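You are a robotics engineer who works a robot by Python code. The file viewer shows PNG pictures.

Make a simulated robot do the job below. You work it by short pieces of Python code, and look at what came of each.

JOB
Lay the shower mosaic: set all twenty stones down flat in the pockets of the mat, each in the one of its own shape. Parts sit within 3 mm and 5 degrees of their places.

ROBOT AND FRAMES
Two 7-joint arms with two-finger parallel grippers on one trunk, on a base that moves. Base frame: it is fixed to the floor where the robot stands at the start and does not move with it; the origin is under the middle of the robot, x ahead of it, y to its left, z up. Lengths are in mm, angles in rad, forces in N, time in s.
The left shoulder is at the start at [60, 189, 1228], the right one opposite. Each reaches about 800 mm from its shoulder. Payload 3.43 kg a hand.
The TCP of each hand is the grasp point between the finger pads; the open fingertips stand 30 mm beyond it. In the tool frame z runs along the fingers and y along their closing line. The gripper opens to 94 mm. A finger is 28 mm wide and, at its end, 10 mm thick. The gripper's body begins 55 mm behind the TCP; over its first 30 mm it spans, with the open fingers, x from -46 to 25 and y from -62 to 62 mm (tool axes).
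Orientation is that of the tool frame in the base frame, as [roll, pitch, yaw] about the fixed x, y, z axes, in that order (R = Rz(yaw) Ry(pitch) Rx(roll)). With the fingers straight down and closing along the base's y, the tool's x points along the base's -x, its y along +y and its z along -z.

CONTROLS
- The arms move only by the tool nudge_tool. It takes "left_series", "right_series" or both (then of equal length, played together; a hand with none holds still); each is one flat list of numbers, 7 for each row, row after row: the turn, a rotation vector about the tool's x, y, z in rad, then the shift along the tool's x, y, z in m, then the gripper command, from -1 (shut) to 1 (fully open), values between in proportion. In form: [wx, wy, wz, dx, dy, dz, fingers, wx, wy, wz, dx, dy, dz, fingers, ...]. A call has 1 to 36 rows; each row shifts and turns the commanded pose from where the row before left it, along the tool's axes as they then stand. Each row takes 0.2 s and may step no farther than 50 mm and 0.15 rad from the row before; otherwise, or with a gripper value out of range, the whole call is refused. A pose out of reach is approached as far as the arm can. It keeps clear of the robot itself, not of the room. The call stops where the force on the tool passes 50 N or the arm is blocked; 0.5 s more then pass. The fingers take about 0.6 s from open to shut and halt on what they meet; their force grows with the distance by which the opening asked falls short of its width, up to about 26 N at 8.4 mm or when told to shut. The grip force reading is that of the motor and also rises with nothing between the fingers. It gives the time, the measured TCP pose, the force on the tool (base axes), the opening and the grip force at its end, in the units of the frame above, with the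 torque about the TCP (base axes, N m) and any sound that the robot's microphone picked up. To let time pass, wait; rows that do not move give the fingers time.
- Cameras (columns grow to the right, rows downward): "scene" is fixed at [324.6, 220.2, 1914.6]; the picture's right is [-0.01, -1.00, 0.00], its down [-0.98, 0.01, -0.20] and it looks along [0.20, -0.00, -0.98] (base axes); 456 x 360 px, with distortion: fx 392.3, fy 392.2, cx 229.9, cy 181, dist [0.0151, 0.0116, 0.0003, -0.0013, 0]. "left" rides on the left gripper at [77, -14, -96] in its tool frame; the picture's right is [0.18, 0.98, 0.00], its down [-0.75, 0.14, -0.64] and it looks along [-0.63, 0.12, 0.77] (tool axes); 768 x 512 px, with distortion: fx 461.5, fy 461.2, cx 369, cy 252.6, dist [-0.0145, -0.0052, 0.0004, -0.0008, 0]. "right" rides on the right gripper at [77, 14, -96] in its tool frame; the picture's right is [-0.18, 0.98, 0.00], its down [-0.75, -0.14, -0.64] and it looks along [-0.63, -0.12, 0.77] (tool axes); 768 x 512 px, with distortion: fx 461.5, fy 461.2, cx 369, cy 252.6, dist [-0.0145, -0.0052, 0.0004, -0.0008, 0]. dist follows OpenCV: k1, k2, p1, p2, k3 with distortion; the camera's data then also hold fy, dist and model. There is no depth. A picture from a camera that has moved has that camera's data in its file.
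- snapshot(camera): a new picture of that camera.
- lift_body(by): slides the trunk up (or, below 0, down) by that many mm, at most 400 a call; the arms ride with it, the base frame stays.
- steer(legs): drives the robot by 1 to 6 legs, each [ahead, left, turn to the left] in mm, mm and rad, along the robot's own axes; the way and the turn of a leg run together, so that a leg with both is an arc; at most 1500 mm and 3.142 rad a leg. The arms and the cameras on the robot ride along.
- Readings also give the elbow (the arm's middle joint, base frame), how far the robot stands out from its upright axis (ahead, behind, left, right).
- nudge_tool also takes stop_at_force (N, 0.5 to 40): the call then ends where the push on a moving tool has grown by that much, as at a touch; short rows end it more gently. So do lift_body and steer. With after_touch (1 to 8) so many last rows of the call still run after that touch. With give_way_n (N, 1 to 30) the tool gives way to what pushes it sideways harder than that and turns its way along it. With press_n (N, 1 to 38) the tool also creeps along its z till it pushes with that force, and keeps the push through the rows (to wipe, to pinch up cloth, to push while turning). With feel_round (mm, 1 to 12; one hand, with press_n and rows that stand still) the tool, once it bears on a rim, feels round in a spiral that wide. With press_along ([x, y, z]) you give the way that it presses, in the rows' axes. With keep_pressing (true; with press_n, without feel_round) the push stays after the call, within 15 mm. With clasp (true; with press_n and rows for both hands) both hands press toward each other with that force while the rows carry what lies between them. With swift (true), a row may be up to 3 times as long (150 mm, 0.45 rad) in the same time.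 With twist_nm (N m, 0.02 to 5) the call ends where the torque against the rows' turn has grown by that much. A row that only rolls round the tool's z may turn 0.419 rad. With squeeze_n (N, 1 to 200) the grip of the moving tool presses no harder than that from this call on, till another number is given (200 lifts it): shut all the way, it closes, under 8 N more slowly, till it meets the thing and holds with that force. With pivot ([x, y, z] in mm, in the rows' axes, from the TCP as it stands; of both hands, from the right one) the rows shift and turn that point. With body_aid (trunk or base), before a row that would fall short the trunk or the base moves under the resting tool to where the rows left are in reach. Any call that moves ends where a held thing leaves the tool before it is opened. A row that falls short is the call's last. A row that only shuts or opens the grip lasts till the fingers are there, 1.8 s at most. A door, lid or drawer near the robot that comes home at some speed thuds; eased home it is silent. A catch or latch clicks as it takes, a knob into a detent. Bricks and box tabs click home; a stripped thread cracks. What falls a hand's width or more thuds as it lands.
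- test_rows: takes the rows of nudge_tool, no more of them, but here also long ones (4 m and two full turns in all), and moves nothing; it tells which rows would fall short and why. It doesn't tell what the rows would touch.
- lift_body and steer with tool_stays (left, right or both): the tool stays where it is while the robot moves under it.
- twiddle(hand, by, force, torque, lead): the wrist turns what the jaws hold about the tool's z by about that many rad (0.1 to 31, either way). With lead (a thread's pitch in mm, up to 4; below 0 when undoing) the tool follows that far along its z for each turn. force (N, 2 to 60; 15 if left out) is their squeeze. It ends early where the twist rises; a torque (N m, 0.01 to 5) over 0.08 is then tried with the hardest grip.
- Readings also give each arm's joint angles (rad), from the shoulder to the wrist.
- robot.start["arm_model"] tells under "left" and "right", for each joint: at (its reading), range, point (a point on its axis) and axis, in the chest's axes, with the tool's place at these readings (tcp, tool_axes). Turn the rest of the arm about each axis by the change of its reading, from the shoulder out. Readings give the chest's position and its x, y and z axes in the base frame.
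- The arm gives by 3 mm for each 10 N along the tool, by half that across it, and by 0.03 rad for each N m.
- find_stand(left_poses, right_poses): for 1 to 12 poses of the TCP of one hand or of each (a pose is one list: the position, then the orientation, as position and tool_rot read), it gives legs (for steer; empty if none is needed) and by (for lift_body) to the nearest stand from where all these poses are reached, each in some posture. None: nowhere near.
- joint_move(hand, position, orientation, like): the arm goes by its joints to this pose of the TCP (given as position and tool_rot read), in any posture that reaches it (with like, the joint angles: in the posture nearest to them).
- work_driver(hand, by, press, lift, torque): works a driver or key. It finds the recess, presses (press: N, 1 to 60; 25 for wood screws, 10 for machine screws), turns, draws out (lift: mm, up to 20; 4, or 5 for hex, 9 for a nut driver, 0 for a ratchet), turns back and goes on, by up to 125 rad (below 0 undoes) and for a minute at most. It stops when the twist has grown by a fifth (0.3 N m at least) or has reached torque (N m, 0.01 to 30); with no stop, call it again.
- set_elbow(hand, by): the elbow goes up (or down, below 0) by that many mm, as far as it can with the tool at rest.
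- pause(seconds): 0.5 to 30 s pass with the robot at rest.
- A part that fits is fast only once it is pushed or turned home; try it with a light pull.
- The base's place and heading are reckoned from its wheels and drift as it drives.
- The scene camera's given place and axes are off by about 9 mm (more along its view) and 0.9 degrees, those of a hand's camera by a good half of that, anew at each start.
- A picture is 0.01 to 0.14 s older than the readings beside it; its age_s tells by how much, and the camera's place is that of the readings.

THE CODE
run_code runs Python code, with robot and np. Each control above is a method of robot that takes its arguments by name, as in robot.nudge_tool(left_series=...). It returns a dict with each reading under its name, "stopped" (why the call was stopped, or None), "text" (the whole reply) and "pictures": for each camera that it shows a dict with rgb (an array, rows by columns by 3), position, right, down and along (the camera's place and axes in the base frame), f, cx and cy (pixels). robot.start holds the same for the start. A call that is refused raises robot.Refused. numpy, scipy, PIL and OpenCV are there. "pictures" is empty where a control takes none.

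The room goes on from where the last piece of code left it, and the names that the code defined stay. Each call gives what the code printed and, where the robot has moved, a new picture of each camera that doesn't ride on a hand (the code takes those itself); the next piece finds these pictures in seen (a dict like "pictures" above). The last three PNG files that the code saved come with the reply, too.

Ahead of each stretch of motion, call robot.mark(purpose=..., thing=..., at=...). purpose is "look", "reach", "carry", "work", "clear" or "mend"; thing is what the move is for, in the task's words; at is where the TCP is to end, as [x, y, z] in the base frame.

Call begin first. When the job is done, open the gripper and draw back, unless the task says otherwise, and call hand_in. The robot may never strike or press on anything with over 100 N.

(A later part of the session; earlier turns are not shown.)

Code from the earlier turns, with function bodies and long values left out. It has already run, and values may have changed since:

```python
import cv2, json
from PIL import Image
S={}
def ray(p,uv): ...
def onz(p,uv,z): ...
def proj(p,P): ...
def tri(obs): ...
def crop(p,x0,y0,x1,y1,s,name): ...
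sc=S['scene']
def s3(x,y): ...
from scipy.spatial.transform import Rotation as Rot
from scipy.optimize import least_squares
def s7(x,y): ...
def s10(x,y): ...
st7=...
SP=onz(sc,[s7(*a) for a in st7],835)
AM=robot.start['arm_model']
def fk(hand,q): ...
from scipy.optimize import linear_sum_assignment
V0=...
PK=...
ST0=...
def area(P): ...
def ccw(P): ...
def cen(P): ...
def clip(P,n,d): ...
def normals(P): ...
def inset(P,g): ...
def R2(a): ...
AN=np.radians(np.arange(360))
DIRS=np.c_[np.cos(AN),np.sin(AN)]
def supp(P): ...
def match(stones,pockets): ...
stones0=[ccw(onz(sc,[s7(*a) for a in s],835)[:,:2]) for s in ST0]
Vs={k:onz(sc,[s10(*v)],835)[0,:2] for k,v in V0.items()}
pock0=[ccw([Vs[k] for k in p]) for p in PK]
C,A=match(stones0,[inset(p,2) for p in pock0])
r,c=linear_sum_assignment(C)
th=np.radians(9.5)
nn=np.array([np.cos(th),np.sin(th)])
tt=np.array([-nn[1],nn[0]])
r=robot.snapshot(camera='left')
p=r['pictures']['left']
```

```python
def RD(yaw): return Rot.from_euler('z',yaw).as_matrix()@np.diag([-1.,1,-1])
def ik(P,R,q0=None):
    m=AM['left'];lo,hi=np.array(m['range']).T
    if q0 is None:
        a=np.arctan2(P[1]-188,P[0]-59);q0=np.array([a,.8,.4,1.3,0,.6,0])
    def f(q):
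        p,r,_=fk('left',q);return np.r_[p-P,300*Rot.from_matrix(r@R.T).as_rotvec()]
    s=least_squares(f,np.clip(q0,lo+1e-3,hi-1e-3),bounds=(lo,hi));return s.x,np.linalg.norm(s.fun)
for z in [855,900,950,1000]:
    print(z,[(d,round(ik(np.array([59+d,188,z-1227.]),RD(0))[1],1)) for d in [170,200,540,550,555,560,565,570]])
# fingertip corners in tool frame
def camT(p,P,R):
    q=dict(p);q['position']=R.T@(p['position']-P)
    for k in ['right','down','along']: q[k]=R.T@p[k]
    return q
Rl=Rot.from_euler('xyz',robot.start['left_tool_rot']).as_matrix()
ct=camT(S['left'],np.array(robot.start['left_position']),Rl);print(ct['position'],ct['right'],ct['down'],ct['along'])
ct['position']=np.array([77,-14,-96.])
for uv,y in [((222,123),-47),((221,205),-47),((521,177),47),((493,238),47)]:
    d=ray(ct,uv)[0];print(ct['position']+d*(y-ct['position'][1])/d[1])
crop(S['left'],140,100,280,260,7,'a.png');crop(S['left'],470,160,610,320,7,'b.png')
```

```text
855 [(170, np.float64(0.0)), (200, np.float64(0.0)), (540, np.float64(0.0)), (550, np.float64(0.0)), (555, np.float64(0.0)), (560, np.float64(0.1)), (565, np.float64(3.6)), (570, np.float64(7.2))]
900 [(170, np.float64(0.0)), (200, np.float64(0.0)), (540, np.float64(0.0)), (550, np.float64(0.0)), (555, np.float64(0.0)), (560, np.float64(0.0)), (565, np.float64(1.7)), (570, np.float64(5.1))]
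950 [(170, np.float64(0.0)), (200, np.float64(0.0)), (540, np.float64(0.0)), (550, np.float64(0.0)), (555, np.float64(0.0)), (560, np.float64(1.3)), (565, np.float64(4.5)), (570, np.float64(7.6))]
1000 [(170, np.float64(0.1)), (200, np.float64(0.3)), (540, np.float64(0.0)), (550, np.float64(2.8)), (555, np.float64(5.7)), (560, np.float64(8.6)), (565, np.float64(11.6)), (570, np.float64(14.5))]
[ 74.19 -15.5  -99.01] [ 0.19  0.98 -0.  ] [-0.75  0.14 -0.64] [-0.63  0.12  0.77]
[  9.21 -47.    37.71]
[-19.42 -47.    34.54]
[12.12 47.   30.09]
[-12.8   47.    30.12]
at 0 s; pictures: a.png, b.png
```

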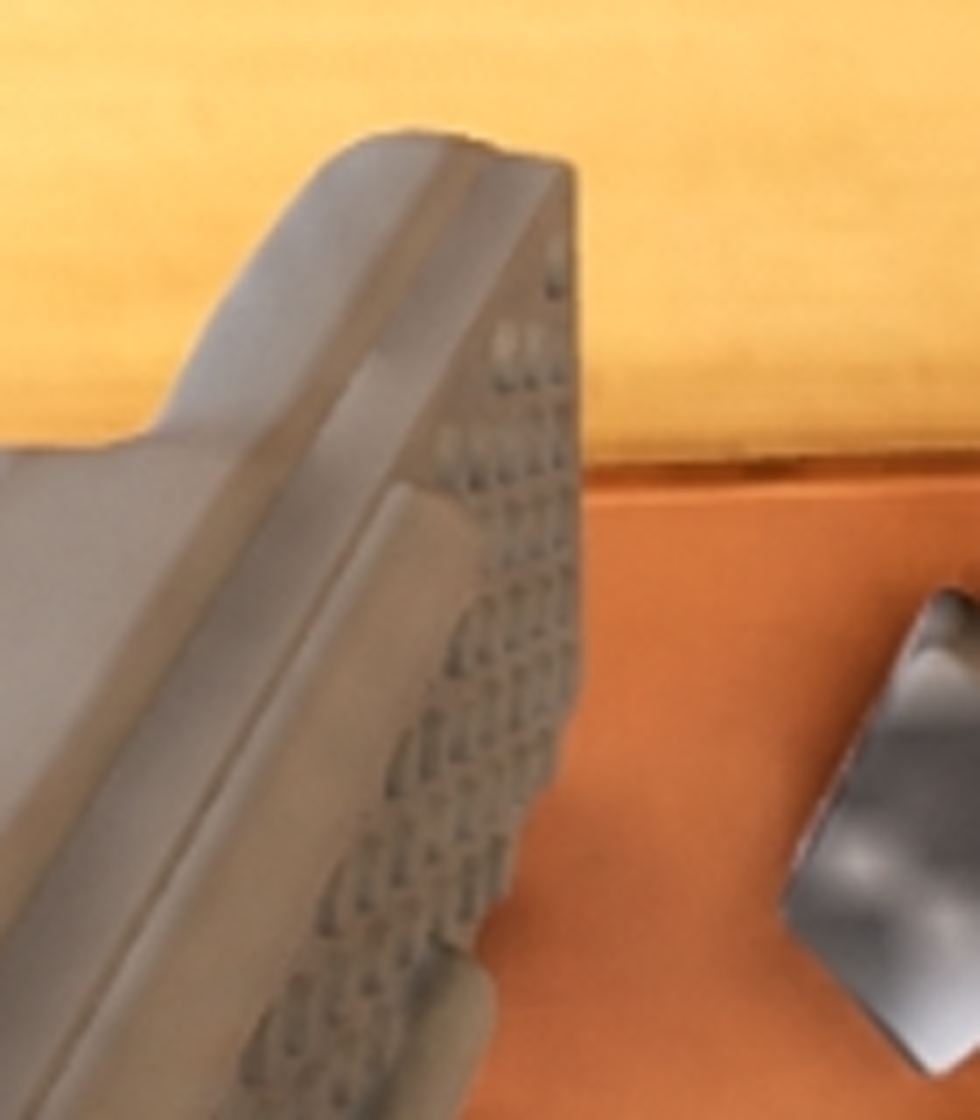

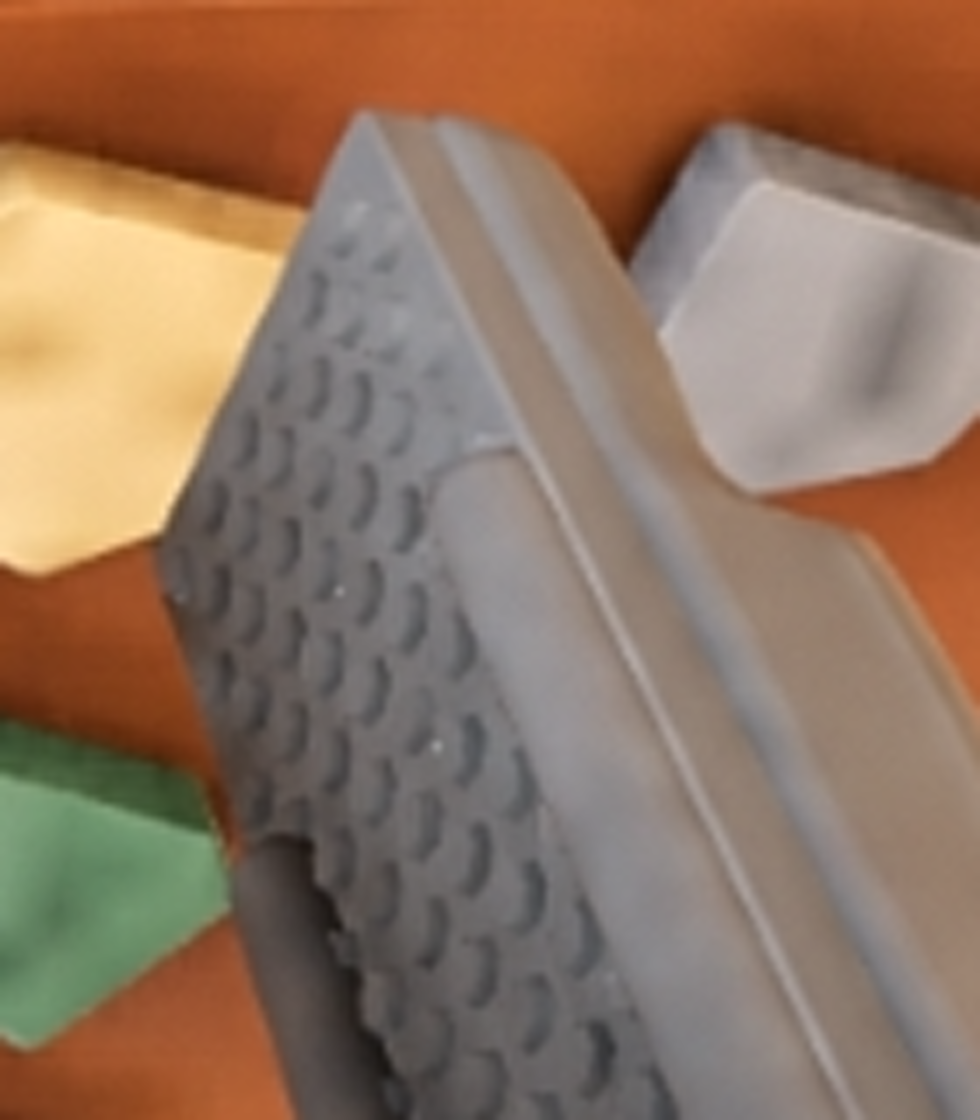

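```python
LOG=[]
def rec(r,tag):
    d={k:r[k] for k in r if k not in('pictures','text')};d['tag']=tag;LOG.append(d)
    global LAST;LAST=r
    print(tag,'t',r['time_s'],'stop',r['stopped'],'P',r['left_position'],'rot',r['left_tool_rot'],'F',r['left_contact_force'],'w',r['left_gripper_width'],'gf',r['left_finger_force'])
PICS={}
def pic(name,save=None):
    p=dict(robot.snapshot(camera='left')['pictures']['left'])
    p['P']=np.array(LAST['left_position']);p['rot']=np.array(LAST['left_tool_rot']);p['w']=LAST['left_gripper_width'];p['q']=np.array(LAST['left_joint angles'])
    PICS[name]=p
    if save: Image.fromarray(cv2.resize(p['rgb'],None,fx=2,fy=2,interpolation=cv2.INTER_CUBIC)).save(save)
    return p
S['left']['P']=np.array(robot.start['left_position']);S['left']['rot']=np.array(robot.start['left_tool_rot']);PICS['start']=S['left']
robot.mark(purpose='reach',thing='stand at the table between the stones and the mat',at=[652,130,1027])
r=robot.steer(legs=[[58,150,-0.883]]);rec(r,'drive');print(r['text'])
p=pic('arr','l.png');print({k:v for k,v in p.items() if k!='rgb'})
```

```text
drive t 2.8 stop None P [651.6, 121.9, 1027.5] rot [-3.141, -0.001, 2.244] F [0.1, 0.0, 0.0] w 93.9 gf 0.1
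time_s: 2.8
left_position: [651.6, 121.9, 1027.5]
left_tool_rot: [-3.141, -0.001, 2.244]
left_contact_force: [0.1, 0.0, 0.0]
left_wrist_torque: [-0.01, -0.01, 0.01]
left_gripper_width: 93.9
left_finger_force: 0.1
left_joint angles: [0.749, 0.37, 0.476, 1.805, 0.0, 0.492, -0.749]
left_elbow: [495.8, 144.5, 1455.7]
right_position: [229.1, -226.1, 1036.0]
right_tool_rot: [-3.139, -0.002, 2.245]
right_contact_force: [-0.1, -0.8, 0.4]
right_wrist_torque: [0.01, 0.01, -0.01]
right_gripper_width: 94.1
right_finger_force: 0.0
right_joint angles: [-0.271, 0.22, 0.443, 2.147, -0.002, 0.332, 0.272]
right_elbow: [131.5, -154.6, 1486.5]
trunk travel left (down, up): [-800.0, 190.0]
robot x, y, heading: [114.6, 102.2, -0.895]
stands out: [380.0, 247.0, 495.0, 269.0]
chest position: [112.6, 103.4, 1228.9]
chest axes: [[0.6236, -0.7817, -0.0009], [0.7817, 0.6236, -0.0004], [0.0009, -0.0005, 1.0]]
{'position': array([ 591.3,  171.6, 1126. ]), 'right': array([ 0.65,  0.76, -0.  ]), 'down': array([ 0.58, -0.5 ,  0.64]), 'along': array([ 0.48, -0.42, -0.77]), 'f': 461.5, 'cx': 369.0, 'cy': 252.6, 'fy': 461.2, 'dist': array([-0.01, -0.01,  0.  , -0.  ,  0.  ]), 'model': 'radial', 'age_s': 0.032, 'P': array([ 651.6,  121.9, 1027.5]), 'rot': array([-3.14, -0.  ,  2.24]), 'w': 93.9, 'q': array([ 0.75,  0.37,  0.48,  1.8 ,  0.  ,  0.49, -0.75])}
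at 3 s; pictures: scene, l.png
```

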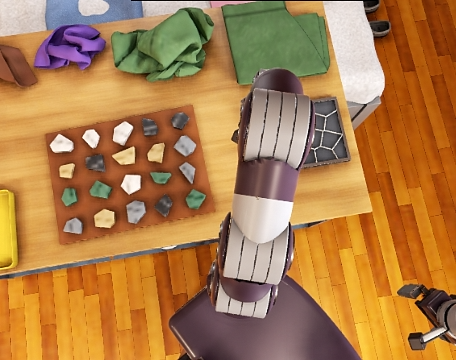

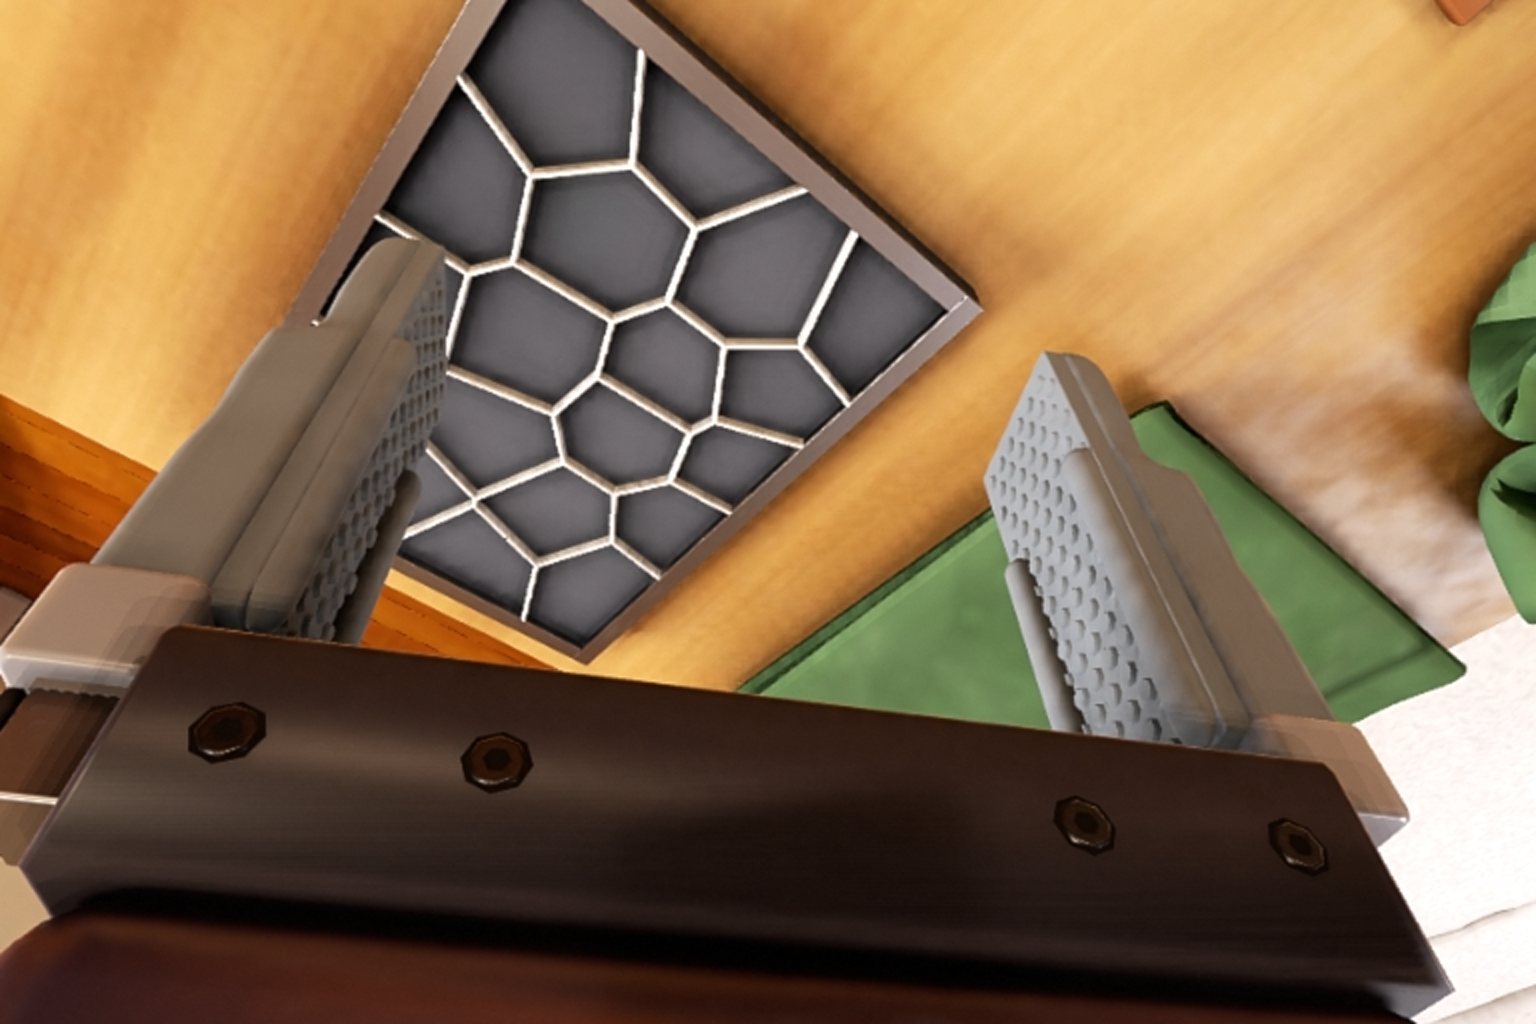

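```python
p=PICS['arr']
crop(p,220,10,380,150,9,'a.png');crop(p,330,80,500,240,8,'b.png');crop(p,190,190,350,340,8,'c.png')
```

```text
at 3 s; pictures: a.png, b.png, c.png
```

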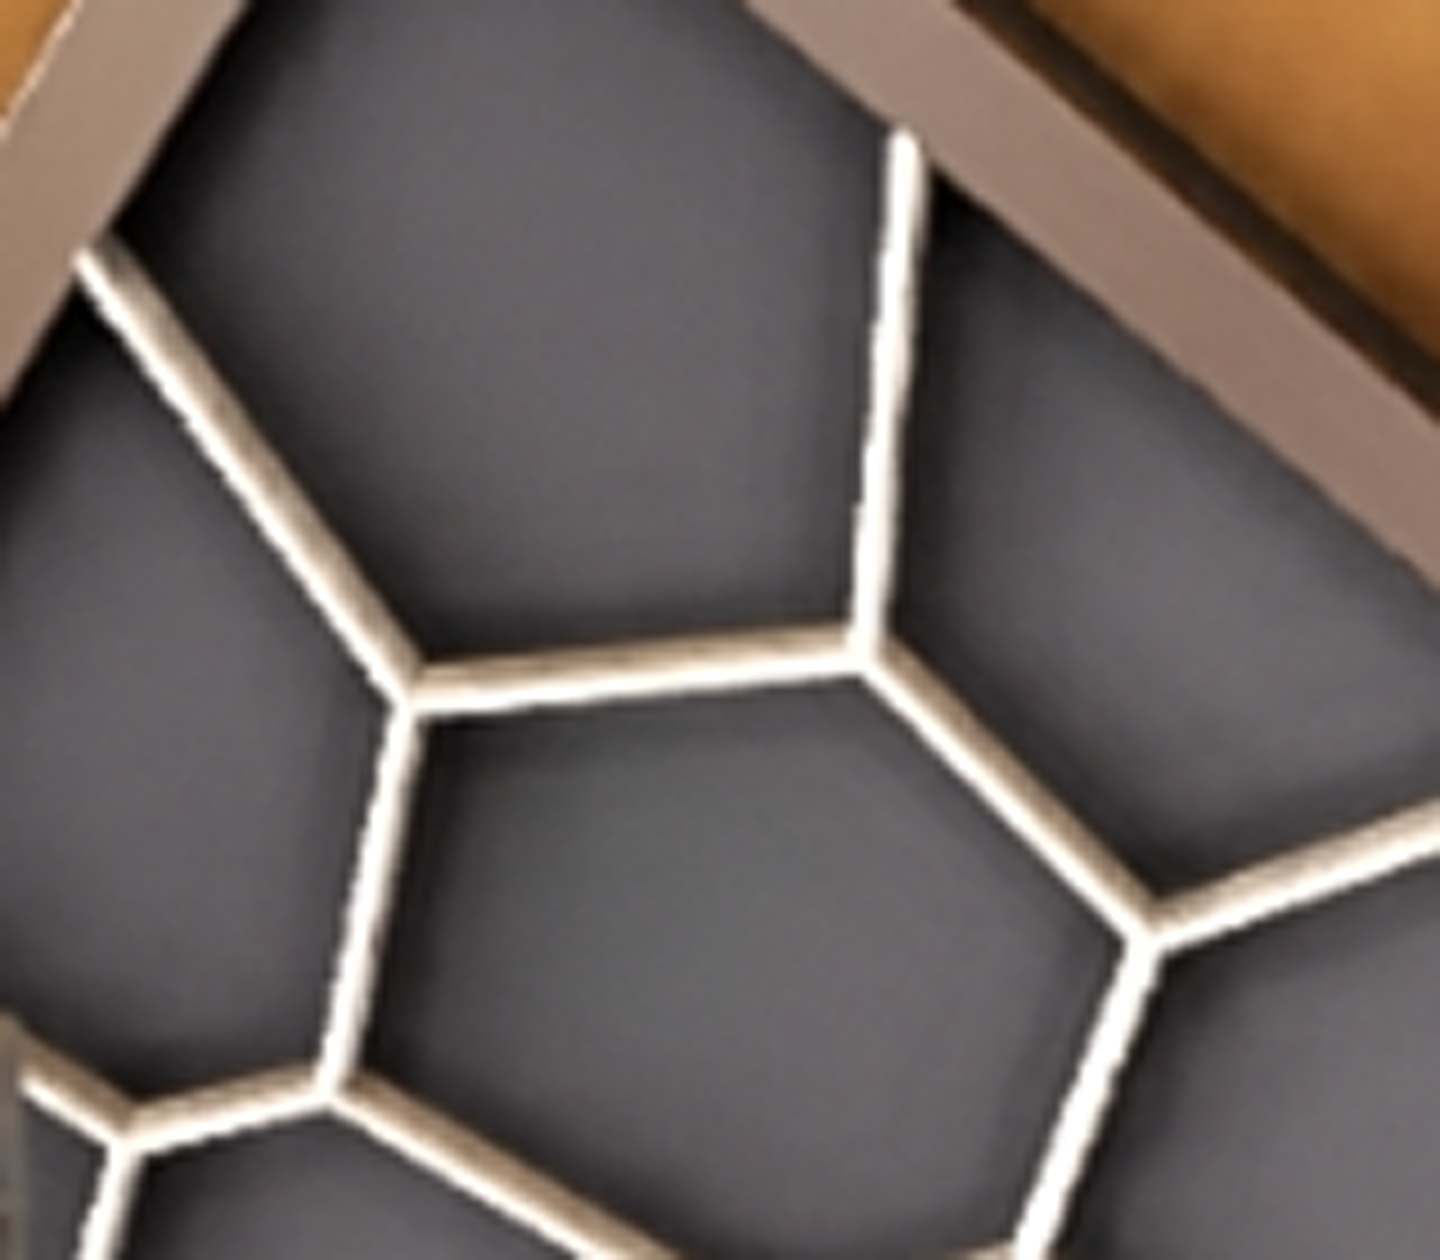

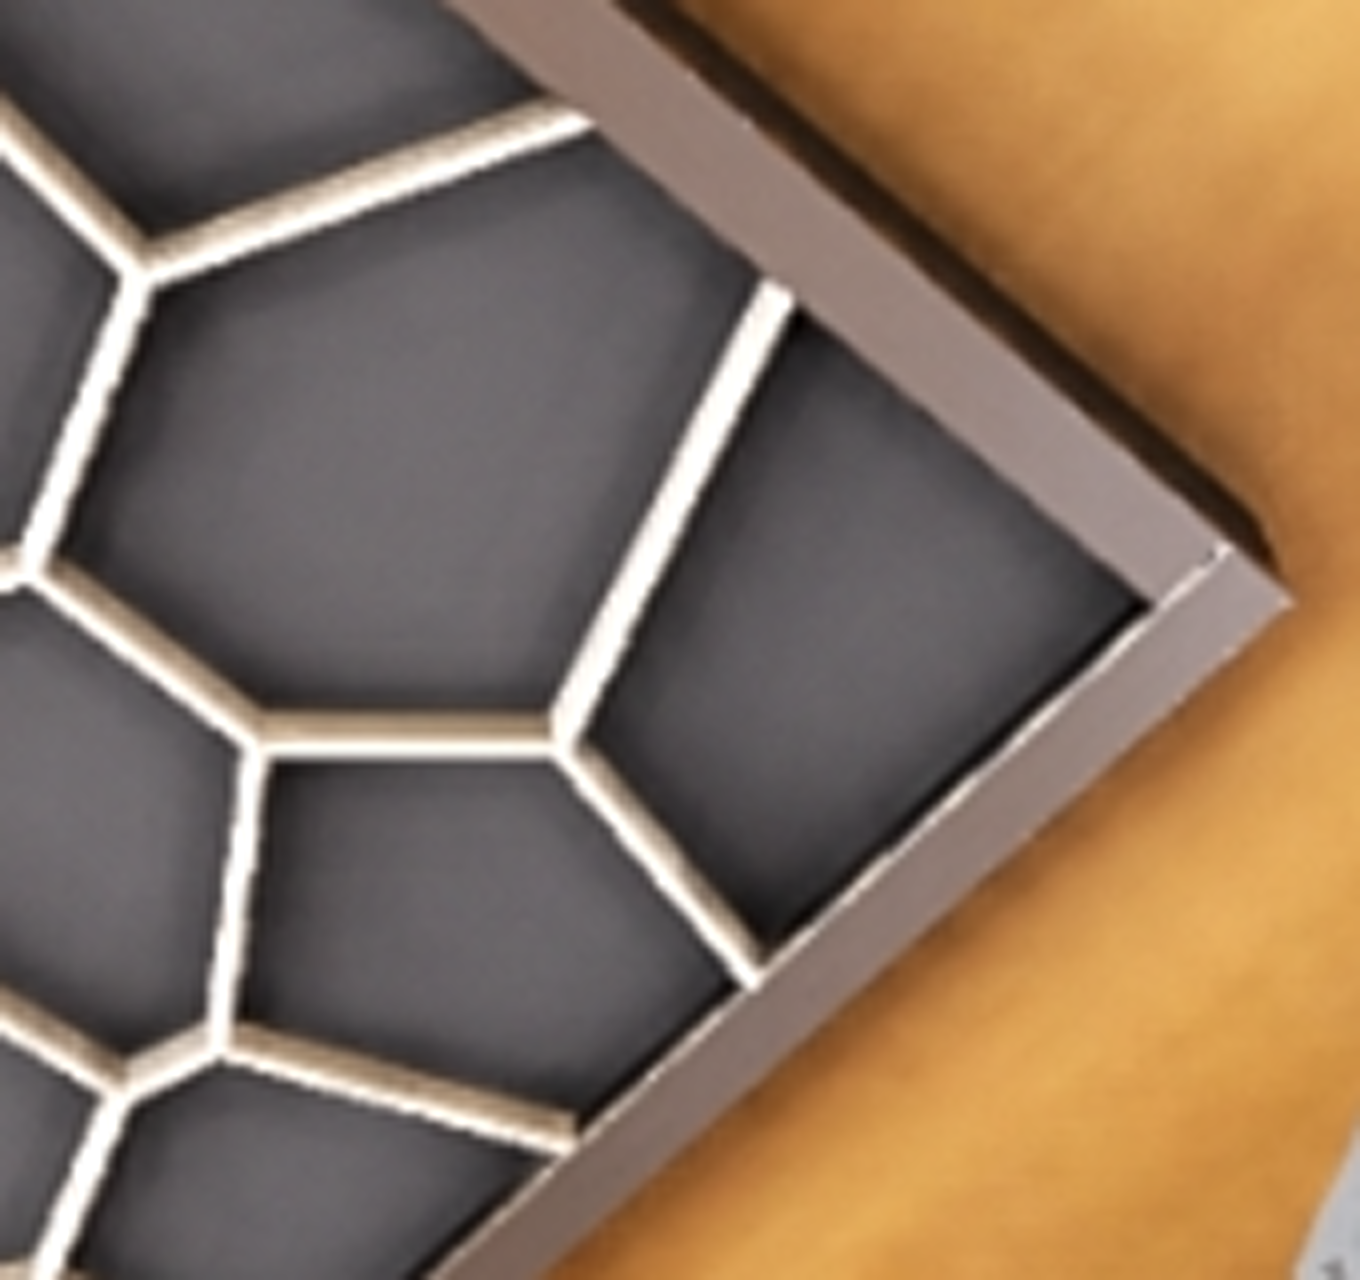

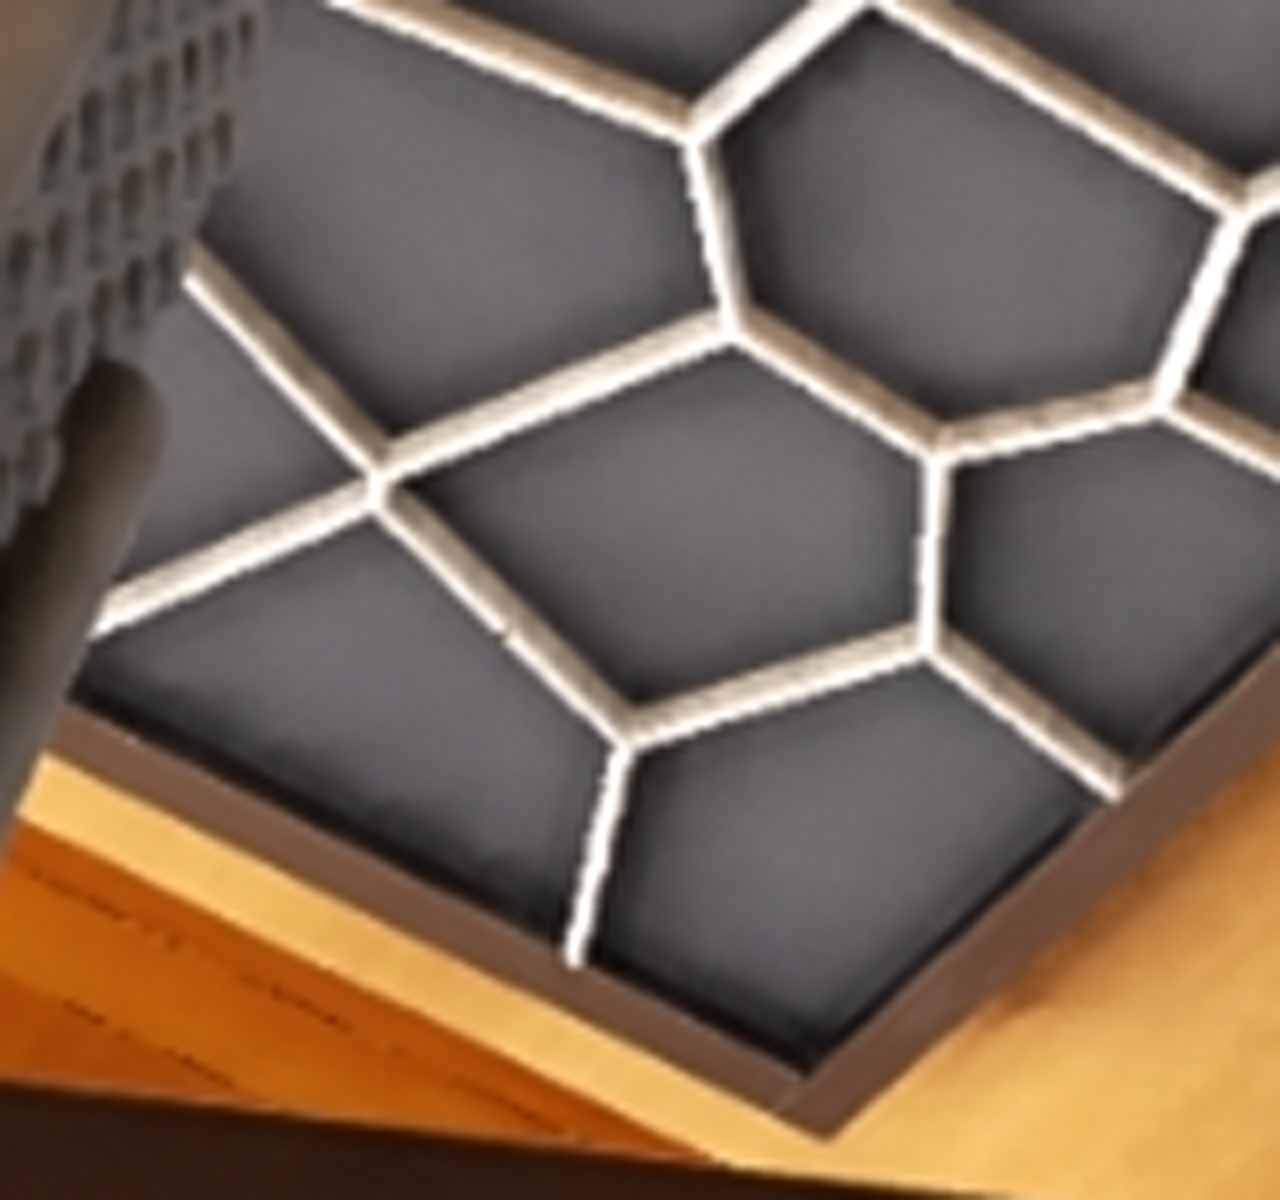

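```python
p=PICS['arr']
U=dict(L3=(642,50),L2=(805,190),L1=(853,233),TL=(945,310),T1=(848,403),T2=(802,443),T3=(730,512),T4=(660,577),TR=(582,648),R1=(523,620),B1=(460,77),B2=(377,215),B3=(316,323),
p=(633,166),q=(531,176),o=(695,228),n=(668,303),m=(611,320),r=(513,262),s=(468,273),t=(450,372),l=(598,377),k=(553,413),b=(724,346),a=(801,346),c=(715,422),d=(689,433),e=(671,481),f=(614,493),g=(612,542),h=(537,565),i=(564,462),j=(474,505),j2=(475,499))
ks=list(U);uv=np.array([U[k] for k in ks])/2-.25
W=onz(p,uv,835)[:,:2];Ws=np.array([Vs[k] for k in ks])
M,_=cv2.estimateAffinePartial2D(Ws,W,method=cv2.LMEDS);print(M,np.linalg.det(M[:,:2])**.5,np.abs(Ws@M[:,:2].T+M[:,2]-W).max())
M=np.linalg.lstsq(np.c_[Ws,np.ones(len(Ws))],W,rcond=None)[0];print(M.T,np.abs(np.c_[Ws,np.ones(len(Ws))]@M-W).max())
Vw={k:np.r_[Vs[k],1]@M for k in Vs}
for k,w in zip(ks,W): Vw[k]=w
print({k:Vw[k] for k in ['TL','TR','BR','BL']})
def cells(seeds,hx,hy):
    out=[]
    for i,s in enumerate(seeds):
        Q=np.array([[-hx,-hy],[hx,-hy],[hx,hy],[-hx,hy]])
        for j,t in enumerate(seeds):
            if i!=j:
                n=t-s;n=n/np.linalg.norm(n);Q=clip(Q,n,n@(s+t)/2)
        out.append(Q)
    return out
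# ribs
RIB=[]
for i,a in enumerate(PK):
    for j,b in enumerate(PK):
        if i<j:
            c=[k for k in a if k in b]
            if len(c)==2: RIB.append((i,j,c[0],c[1]))
print(len(RIB))
def f(x):
    sd=x.reshape(-1,2);out=[]
    for i,j,a,b in RIB:
        n=sd[j]-sd[i];n/=np.linalg.norm(n)
        for k in (a,b): out.append((Vw[k]-(sd[i]+sd[j])/2)@n*(1 if k in U else .2))
    return np.array(out)
x0=np.array([cen(ccw([Vw[k] for k in q])) for q in PK]).ravel()
s=least_squares(f,x0);print(np.std(s.fun),np.abs(s.fun).max());seedW=s.x.reshape(-1,2);print((s.x-x0).reshape(-1,2).T)
```

```text
Traceback (most recent call last):
  File "code9", line 7, in <module>
    M,_=cv2.estimateAffinePartial2D(Ws,W,method=cv2.LMEDS);print(M,np.linalg.det(M[:,:2])**.5,np.abs(Ws@M[:,:2].T+M[:,2]-W).max())
        ~~~~~~~~~~~~~~~~~~~~~~~~~~~^^^^^^^^^^^^^^^^^^^^^^^
cv2.error: OpenCV(4.12.0) /io/opencv/modules/calib3d/src/ptsetreg.cpp:1108: error: (-215:Assertion failed) count >= 0 && to.checkVector(2) == count in function 'estimateAffinePartial2D'
at 3 s; pictures: none, as the robot has not moved
```

```python
M=np.linalg.lstsq(np.c_[Ws,np.ones(len(Ws))],W,rcond=None)[0];print(M.T.round(3).tolist(),np.abs(np.c_[Ws,np.ones(len(Ws))]@M-W).max())
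Vw={k:np.r_[Vs[k],1]@M for k in Vs}
for k,w in zip(ks,W): Vw[k]=w
print({k:Vw[k] for k in ['TL','TR','BR','BL']})
def cells(seeds,hx,hy):
    out=[]
    for i,s in enumerate(seeds):
        Q=np.array([[-hx,-hy],[hx,-hy],[hx,hy],[-hx,hy]])
        for j,t in enumerate(seeds):
            if i!=j:
                n=t-s;n=n/np.linalg.norm(n);Q=clip(Q,n,n@(s+t)/2)
        out.append(Q)
    return out
RIB=[]
for i,a in enumerate(PK):
    for j,b in enumerate(PK):
        if i<j:
            c=[k for k in a if k in b]
            if len(c)==2: RIB.append((i,j,c[0],c[1]))
print(len(RIB))
def f(x):
    sd=x.reshape(-1,2);out=[]
    for i,j,a,b in RIB:
        n=sd[j]-sd[i];n/=np.linalg.norm(n)
        for k in (a,b): out.append((Vw[k]-(sd[i]+sd[j])/2)@n*(1 if k in U else .2))
    return np.array(out)
x0=np.array([cen(ccw([Vw[k] for k in q])) for q in PK]).ravel()
s=least_squares(f,x0);print(np.std(s.fun),np.abs(s.fun).max());seedW=s.x.reshape(-1,2);print((s.x-x0).reshape(-1,2).T)
```

```text
[[0.947, -0.01, 48.753], [0.01, 0.95, -25.181]] 2.358082996103697
{'TL': array([754.31, 125.81]), 'TR': array([792.34, -99.82]), 'BR': array([ 627.38, -126.47]), 'BL': array([588.5,  97.5])}
43
0.2628966095669753 0.940103736900067
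[[ 2.05 -3.17  1.6   5.89  0.56  5.76  7.05  0.91  0.31 -2.04 -6.74 -4.85 -0.07  2.92 -1.58  6.05 -4.17 -3.97 -5.21  3.73]
 [-0.06 -3.75  1.92  2.2   7.86 -2.68 -2.97  6.28 -2.13  0.28  6.94  1.   -1.11 -1.09 -0.21 -1.64  0.81  0.02 -1.93 -5.37]]
at 3 s; pictures: none, as the robot has not moved
```

```python
from scipy.ndimage import map_coordinates, gaussian_filter1d
KK=np.array([[461.5,0,369],[0,461.2,252.6],[0,0,1]]);DD=np.array(S['left']['dist'],float)
# nominal hand-eye
p=PICS['start'];Rl=Rot.from_euler('xyz',p['rot']).as_matrix()
_a=np.array([[.1845,.9828,0],[-.7539,.1416,-.6416],[-.6306,.1183,.7670]]);u_,_,v_=np.linalg.svd(_a);HE_R0=u_@v_   # rows: cam axes in tool
HE_t0=np.array([77,-14,-96.]);HE_R=HE_R0.copy();HE_t=HE_t0.copy()
def toolread(p):
    R1=Rot.from_euler('xyz',p['rot']).as_matrix()
    Rc=np.array([p['right'],p['down'],p['along']]);R2_=Rc.T@HE_R0
    R=Rot.from_matrix([R1,R2_]).mean().as_matrix()
    P2=np.array(p['position'])-R@HE_t0
    return (p['P']+P2)/2,R
def setcam(p,P,R): p['TP']=P;p['TR']=R;p['C']=P+R@HE_t;p['Rc']=HE_R@R.T
def pj(C,Rc,X):
    c=(np.atleast_2d(X)-C)@Rc.T;x=c[:,0]/c[:,2];y=c[:,1]/c[:,2]
    k1,k2,p1,p2,k3=DD;r2=x*x+y*y;q=1+k1*r2+k2*r2*r2
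    return np.c_[461.5*(x*q+2*p1*x*y+p2*(r2+2*x*x))+369,461.2*(y*q+p1*(r2+2*y*y)+2*p2*x*y)+252.6]
def und(uv):
    n=cv2.undistortPoints(np.ascontiguousarray(uv,float).reshape(-1,1,2),KK,DD).reshape(-1,2);return np.c_[n,np.ones(len(n))]
def bp(p,uv,z):
    d=und(np.atleast_2d(uv))@p['Rc'];return p['C']+d*((z-p['C'][2])/d[:,2:3])
def lineres(C,Rc,A,B,xn):
    m=np.cross(A-C,B-C)@Rc.T
    return 461.3*np.sum(m*xn,1)/np.hypot(m[:,0],m[:,1])
def gmask(w,dil=4):
    m=np.zeros((512,768),np.uint8)
    cv2.fillPoly(m,[np.array([(0,305),(85,308),(665,376),(768,400),(768,512),(0,512)])],1)
    for s in (-1,1):
        for (x0,y0,y1,z0,z1) in [(13.5,-.5,11,8,31),(16,-2.5,16,-50,13)]:
            X=np.array([[x,s*(w/2+y),z] for x in(-x0,x0) for y in(y0,y1) for z in(z0,z1)])
            cv2.fillConvexPoly(m,cv2.convexHull(pj(HE_t,HE_R,X).round().astype(np.int32)),1)
    return cv2.dilate(m,np.ones((2*dil+1,2*dil+1),np.uint8)) if dil else m
def prof(img,uv,nv,ts):
    X=uv[:,None,:]+nv[:,None,:]*ts[None,:,None];tv=np.c_[-nv[:,1],nv[:,0]]
    out=0
    for o in (-1,0,1):
        Y=X+o*tv[:,None,:]
        out=out+np.stack([map_coordinates(img[...,c],[Y[...,1],Y[...,0]],order=1,mode='nearest') for c in range(img.shape[2])],-1)
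    return out/3
def search(p,A,B,fr,rng,mask,pol=None,thr=8,chan=None):
    """A,B (n,3) edge ends, fr fraction, pol: (n,3) point on the brighter side or None"""
    X=A+(B-A)*fr[:,None];uv=pj(p['C'],p['Rc'],X);t=pj(p['C'],p['Rc'],X+(B-A)*1e-3)-uv
    t/=np.linalg.norm(t,axis=1,keepdims=True);nv=np.c_[-t[:,1],t[:,0]]
    ok=(uv[:,0]>4)&(uv[:,0]<763)&(uv[:,1]>4)&(uv[:,1]<507)&(((X-p['C'])@p['Rc'][2])>20)
    ii=np.clip(np.nan_to_num(uv).round(),0,[767,511]).astype(int);ok&=mask[ii[:,1],ii[:,0]]==0
    if pol is not None:
        nv*=np.sign(np.sum((pj(p['C'],p['Rc'],X+pol*.1)-uv)*nv,1))[:,None]
    ts=np.arange(-rng-1.5,rng+1.51,.25)
    img=p['rgb'].astype(np.float32) if chan is None else chan
    I=prof(img,np.nan_to_num(uv),np.nan_to_num(nv),ts);G=gaussian_filter1d(I,2.0,axis=1,order=1,mode='nearest')*4
    g=G.mean(2) if pol is not None else np.sqrt((G**2).mean(2))
    gw=g*np.exp(-.5*(ts/(1.5*rng))**2)
    k=np.argmax(gw[:,5:-5],1)+5;n=np.arange(len(k))
    a,b,c=g[n,k-1],g[n,k],g[n,k+1]
    ok&=(b>thr)&(k>5)&(k<len(ts)-6)
    off=ts[k]+.25*np.clip(.5*(a-c)/np.minimum(a-2*b+c,-1e-6),-2,2)
    return uv+nv*off[:,None],ok,b
# mat model: seeds in mat frame
p=PICS['arr'];setcam(p,*toolread(p));p0=PICS['start'];setcam(p0,*toolread(p0))
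k_=(p['C'][2]-815)/(p['C'][2]-835)
def up(x): return p['C'][:2]+(x-np.array(p['position'][:2]))*k_
cs=np.array([up(Vw[k]) for k in ['TL','TR','BR','BL']]);e=cs[0]+cs[1]-cs[2]-cs[3]
MAT=dict(c=cs.mean(0),phi=np.arctan2(e[1],e[0]),z=815.,h=4.,w=2.,fw=9.,hx=np.linalg.norm(e)/4,hy=np.linalg.norm(cs[0]+cs[3]-cs[1]-cs[2])/4)
MAT['sd']=(up(seedW)-MAT['c'])@R2(MAT['phi']);print({k:v for k,v in MAT.items() if k!='sd'})
def m2w(M,X,z): 
    X=np.atleast_2d(X);return np.c_[X@R2(M['phi']).T+M['c'],np.ones(len(X))*z]
def riblist(M):
    cl=cells(M['sd'],M['hx'],M['hy']);out=[]
    for i,Q in enumerate(cl):
        for a,b in zip(Q,np.roll(Q,-1,0)):
            L=np.linalg.norm(b-a);mid=(a+b)/2;d=np.linalg.norm(M['sd']-mid,axis=1);d[i]=1e9;j=np.argmin(d)
            if abs(abs(mid[0])-M['hx'])<1e-6: j=-1 if mid[0]>0 else -2
            elif abs(abs(mid[1])-M['hy'])<1e-6: j=-3 if mid[1]>0 else -4
            out.append((i,j,a,b,L))
    return out
FN={-1:(1,0),-2:(-1,0),-3:(0,1),-4:(0,-1)}
def matlines(M,I,J,Z):
    # edge seen from pocket I toward J; Z=1 foot of the rib, 0 top, 2 outer frame edge
    sd=M['sd'];Jc=np.where(J<0,(I+1)%20,J)
    n=sd[Jc]-sd[I];n/=np.linalg.norm(n,axis=1,keepdims=True);d=np.sum(n*(sd[Jc]+sd[I])/2,1)-M['w']/2
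    for k,v in FN.items():
        m=J==k;n[m]=v;d[m]=(M['hx'] if k>-3 else M['hy'])
    d=d+(Z==2)*M['fw']
    z=M['z']-M['h']*(Z==1);t=np.c_[-n[:,1],n[:,0]]
    return m2w(M,n*d[:,None],z),m2w(M,n*d[:,None]+t,z),n
def matobs(p,rng,mask,step=3.):
    M=MAT;I=[];J=[];Z=[];T=[];cm=(p['C'][:2]-M['c'])@R2(M['phi'])
    for i,j,a,b,L in riblist(M):
        if L<8: continue
        n=np.array([b[1]-a[1],a[0]-b[0]])/L;t=np.array([-n[1],n[0]]);foot=(cm-a)@n<-M['w']/2
        for s in np.arange(3.5,L-3.4,step):
            for z in ([int(foot)] if j>=0 else [0,2]):
                I.append(i);J.append(j);Z.append(z);T.append((a+(b-a)*s/L)@t)
    I,J,Z,T=map(np.array,(I,J,Z,T));A,B,n=matlines(M,I,J,Z);pol=np.c_[n@R2(M['phi']).T,np.zeros(len(n))]
    uv,ok,g=search(p,A,B,T,rng,mask,pol,thr=12)
    o=Z==2
    uv2,ok2,g2=search(p,A[o],B[o],T[o],rng,mask,None,thr=10);uv[o]=uv2;ok[o]=ok2
    wt=np.where(J<0,.5,np.where(Z==1,.6,1.))
    return dict(I=I[ok],J=J[ok],Z=Z[ok],uv=uv[ok],xn=und(uv[ok]) if ok.any() else np.zeros((0,3)),wt=wt[ok])
def matres(M,C,Rc,o):
    A,B,_=matlines(M,o['I'],o['J'],o['Z']);return lineres(C,Rc,A,B,o['xn'])*o['wt']
def draw(p,name,polys=(),pts=(),box=None,s=2):
    im=p['rgb'];x0,y0,x1,y1=box or (0,0,768,400)
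    im=cv2.resize(im[y0:y1,x0:x1],None,fx=s,fy=s,interpolation=cv2.INTER_CUBIC)
    T=lambda uv:np.clip((((uv-[x0,y0])+.5)*s-.5)*16,-3e5,3e5).round().astype(np.int32)
    for X,col in polys: cv2.polylines(im,[T(pj(p['C'],p['Rc'],X))],True,col,1,cv2.LINE_AA,4)
    for uv,col in pts:
        for q in T(uv): cv2.circle(im,tuple(map(int,q)),20,col,-1,cv2.LINE_AA,4)
    Image.fromarray(im).save(name)
def pk(M): return np.r_[M['c'],M['phi']*100,M['hx'],M['hy'],M['h'],M['w'],M['fw'],M['z'],M['sd'].ravel()]
def unpk(x): return dict(c=x[:2].copy(),phi=x[2]/100,hx=x[3],hy=x[4],h=x[5],w=x[6],fw=x[7],z=x[8],sd=x[9:49].reshape(20,2).copy())
mk=gmask(94);x00=pk(MAT);P_,R_=toolread(p)
dr=np.zeros(2)
for rng in [4,3,2,1.5]:
    o=matobs(p,rng,mk)
    def f(x):
        M=unpk(x);Rc=HE_R@R_.T@Rot.from_rotvec([x[49]/100,x[50]/100,0]).as_matrix()
        return np.r_[matres(M,p['C'],Rc,o),(x[:49]-x00)*.1,(x[8]-815)*10,x[49:]*.5]
    s=least_squares(f,np.r_[pk(MAT),dr],loss='soft_l1',f_scale=.3);MAT=unpk(s.x);dr=s.x[49:]
    p['Rc']=HE_R@R_.T@Rot.from_rotvec([dr[0]/100,dr[1]/100,0]).as_matrix()
    print(rng,len(o['I']),np.median(np.abs(s.fun[:len(o['I'])])),s.x[:9],dr)
draw(p,'a.png',[(m2w(MAT,c,MAT['z']),(255,0,0)) for c in cells(MAT['sd'],MAT['hx'],MAT['hy'])],[(o['uv'],(0,255,0))],box=(100,0,520,350),s=3)
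stones0=[ccw(onz(sc,[s7(*a) for a in s],818)[:,:2]) for s in ST0]
CL=cells(MAT['sd'],MAT['hx'],MAT['hy'])
for g in [0,1,2]:
    C,A=match(stones0,[inset(c,g) for c in CL]);r,c=linear_sum_assignment(C);print(g,C[r,c].mean(),c)
```

```text
{'c': array([698.25, -11.77]), 'phi': np.float64(0.16462511271595132), 'z': 815.0, 'h': 4.0, 'w': 2.0, 'fw': 9.0, 'hx': np.float64(89.61320618774126), 'hy': np.float64(121.9013142361926)}
4 953 0.11559333186805487 [700.23 -13.02  16.46  90.51 123.22   0.92   2.54   9.17 815.  ] [0.23 0.54]
3 956 0.11088860309385068 [699.69 -13.44  16.5   90.46 123.27   0.13   2.56   9.17 815.  ] [0.35 0.37]
2 950 0.0976830703371781 [699.6  -13.41  16.5   90.45 123.26  -0.07   2.55   9.17 815.  ] [0.35 0.35]
1.5 928 0.08263237308628744 [699.61 -13.22  16.49  90.44 123.2   -0.3    2.51   9.17 815.  ] [0.31 0.36]
0 1.4934775086616816 [13  6  4 16  7  2 14  9 18 12  1 17 15 10 19  3 11  5  0  8]
1 1.256355218521041 [13  6  4 16  7  2 14  9 18 12  1 17 15 10 19  3 11  5  0  8]
2 1.8210719703431888 [13  6  4 16  7  2 14  9 18 12  1 17 15 10 19  3 11  5  0  8]
at 3 s; pictures: a.png
```

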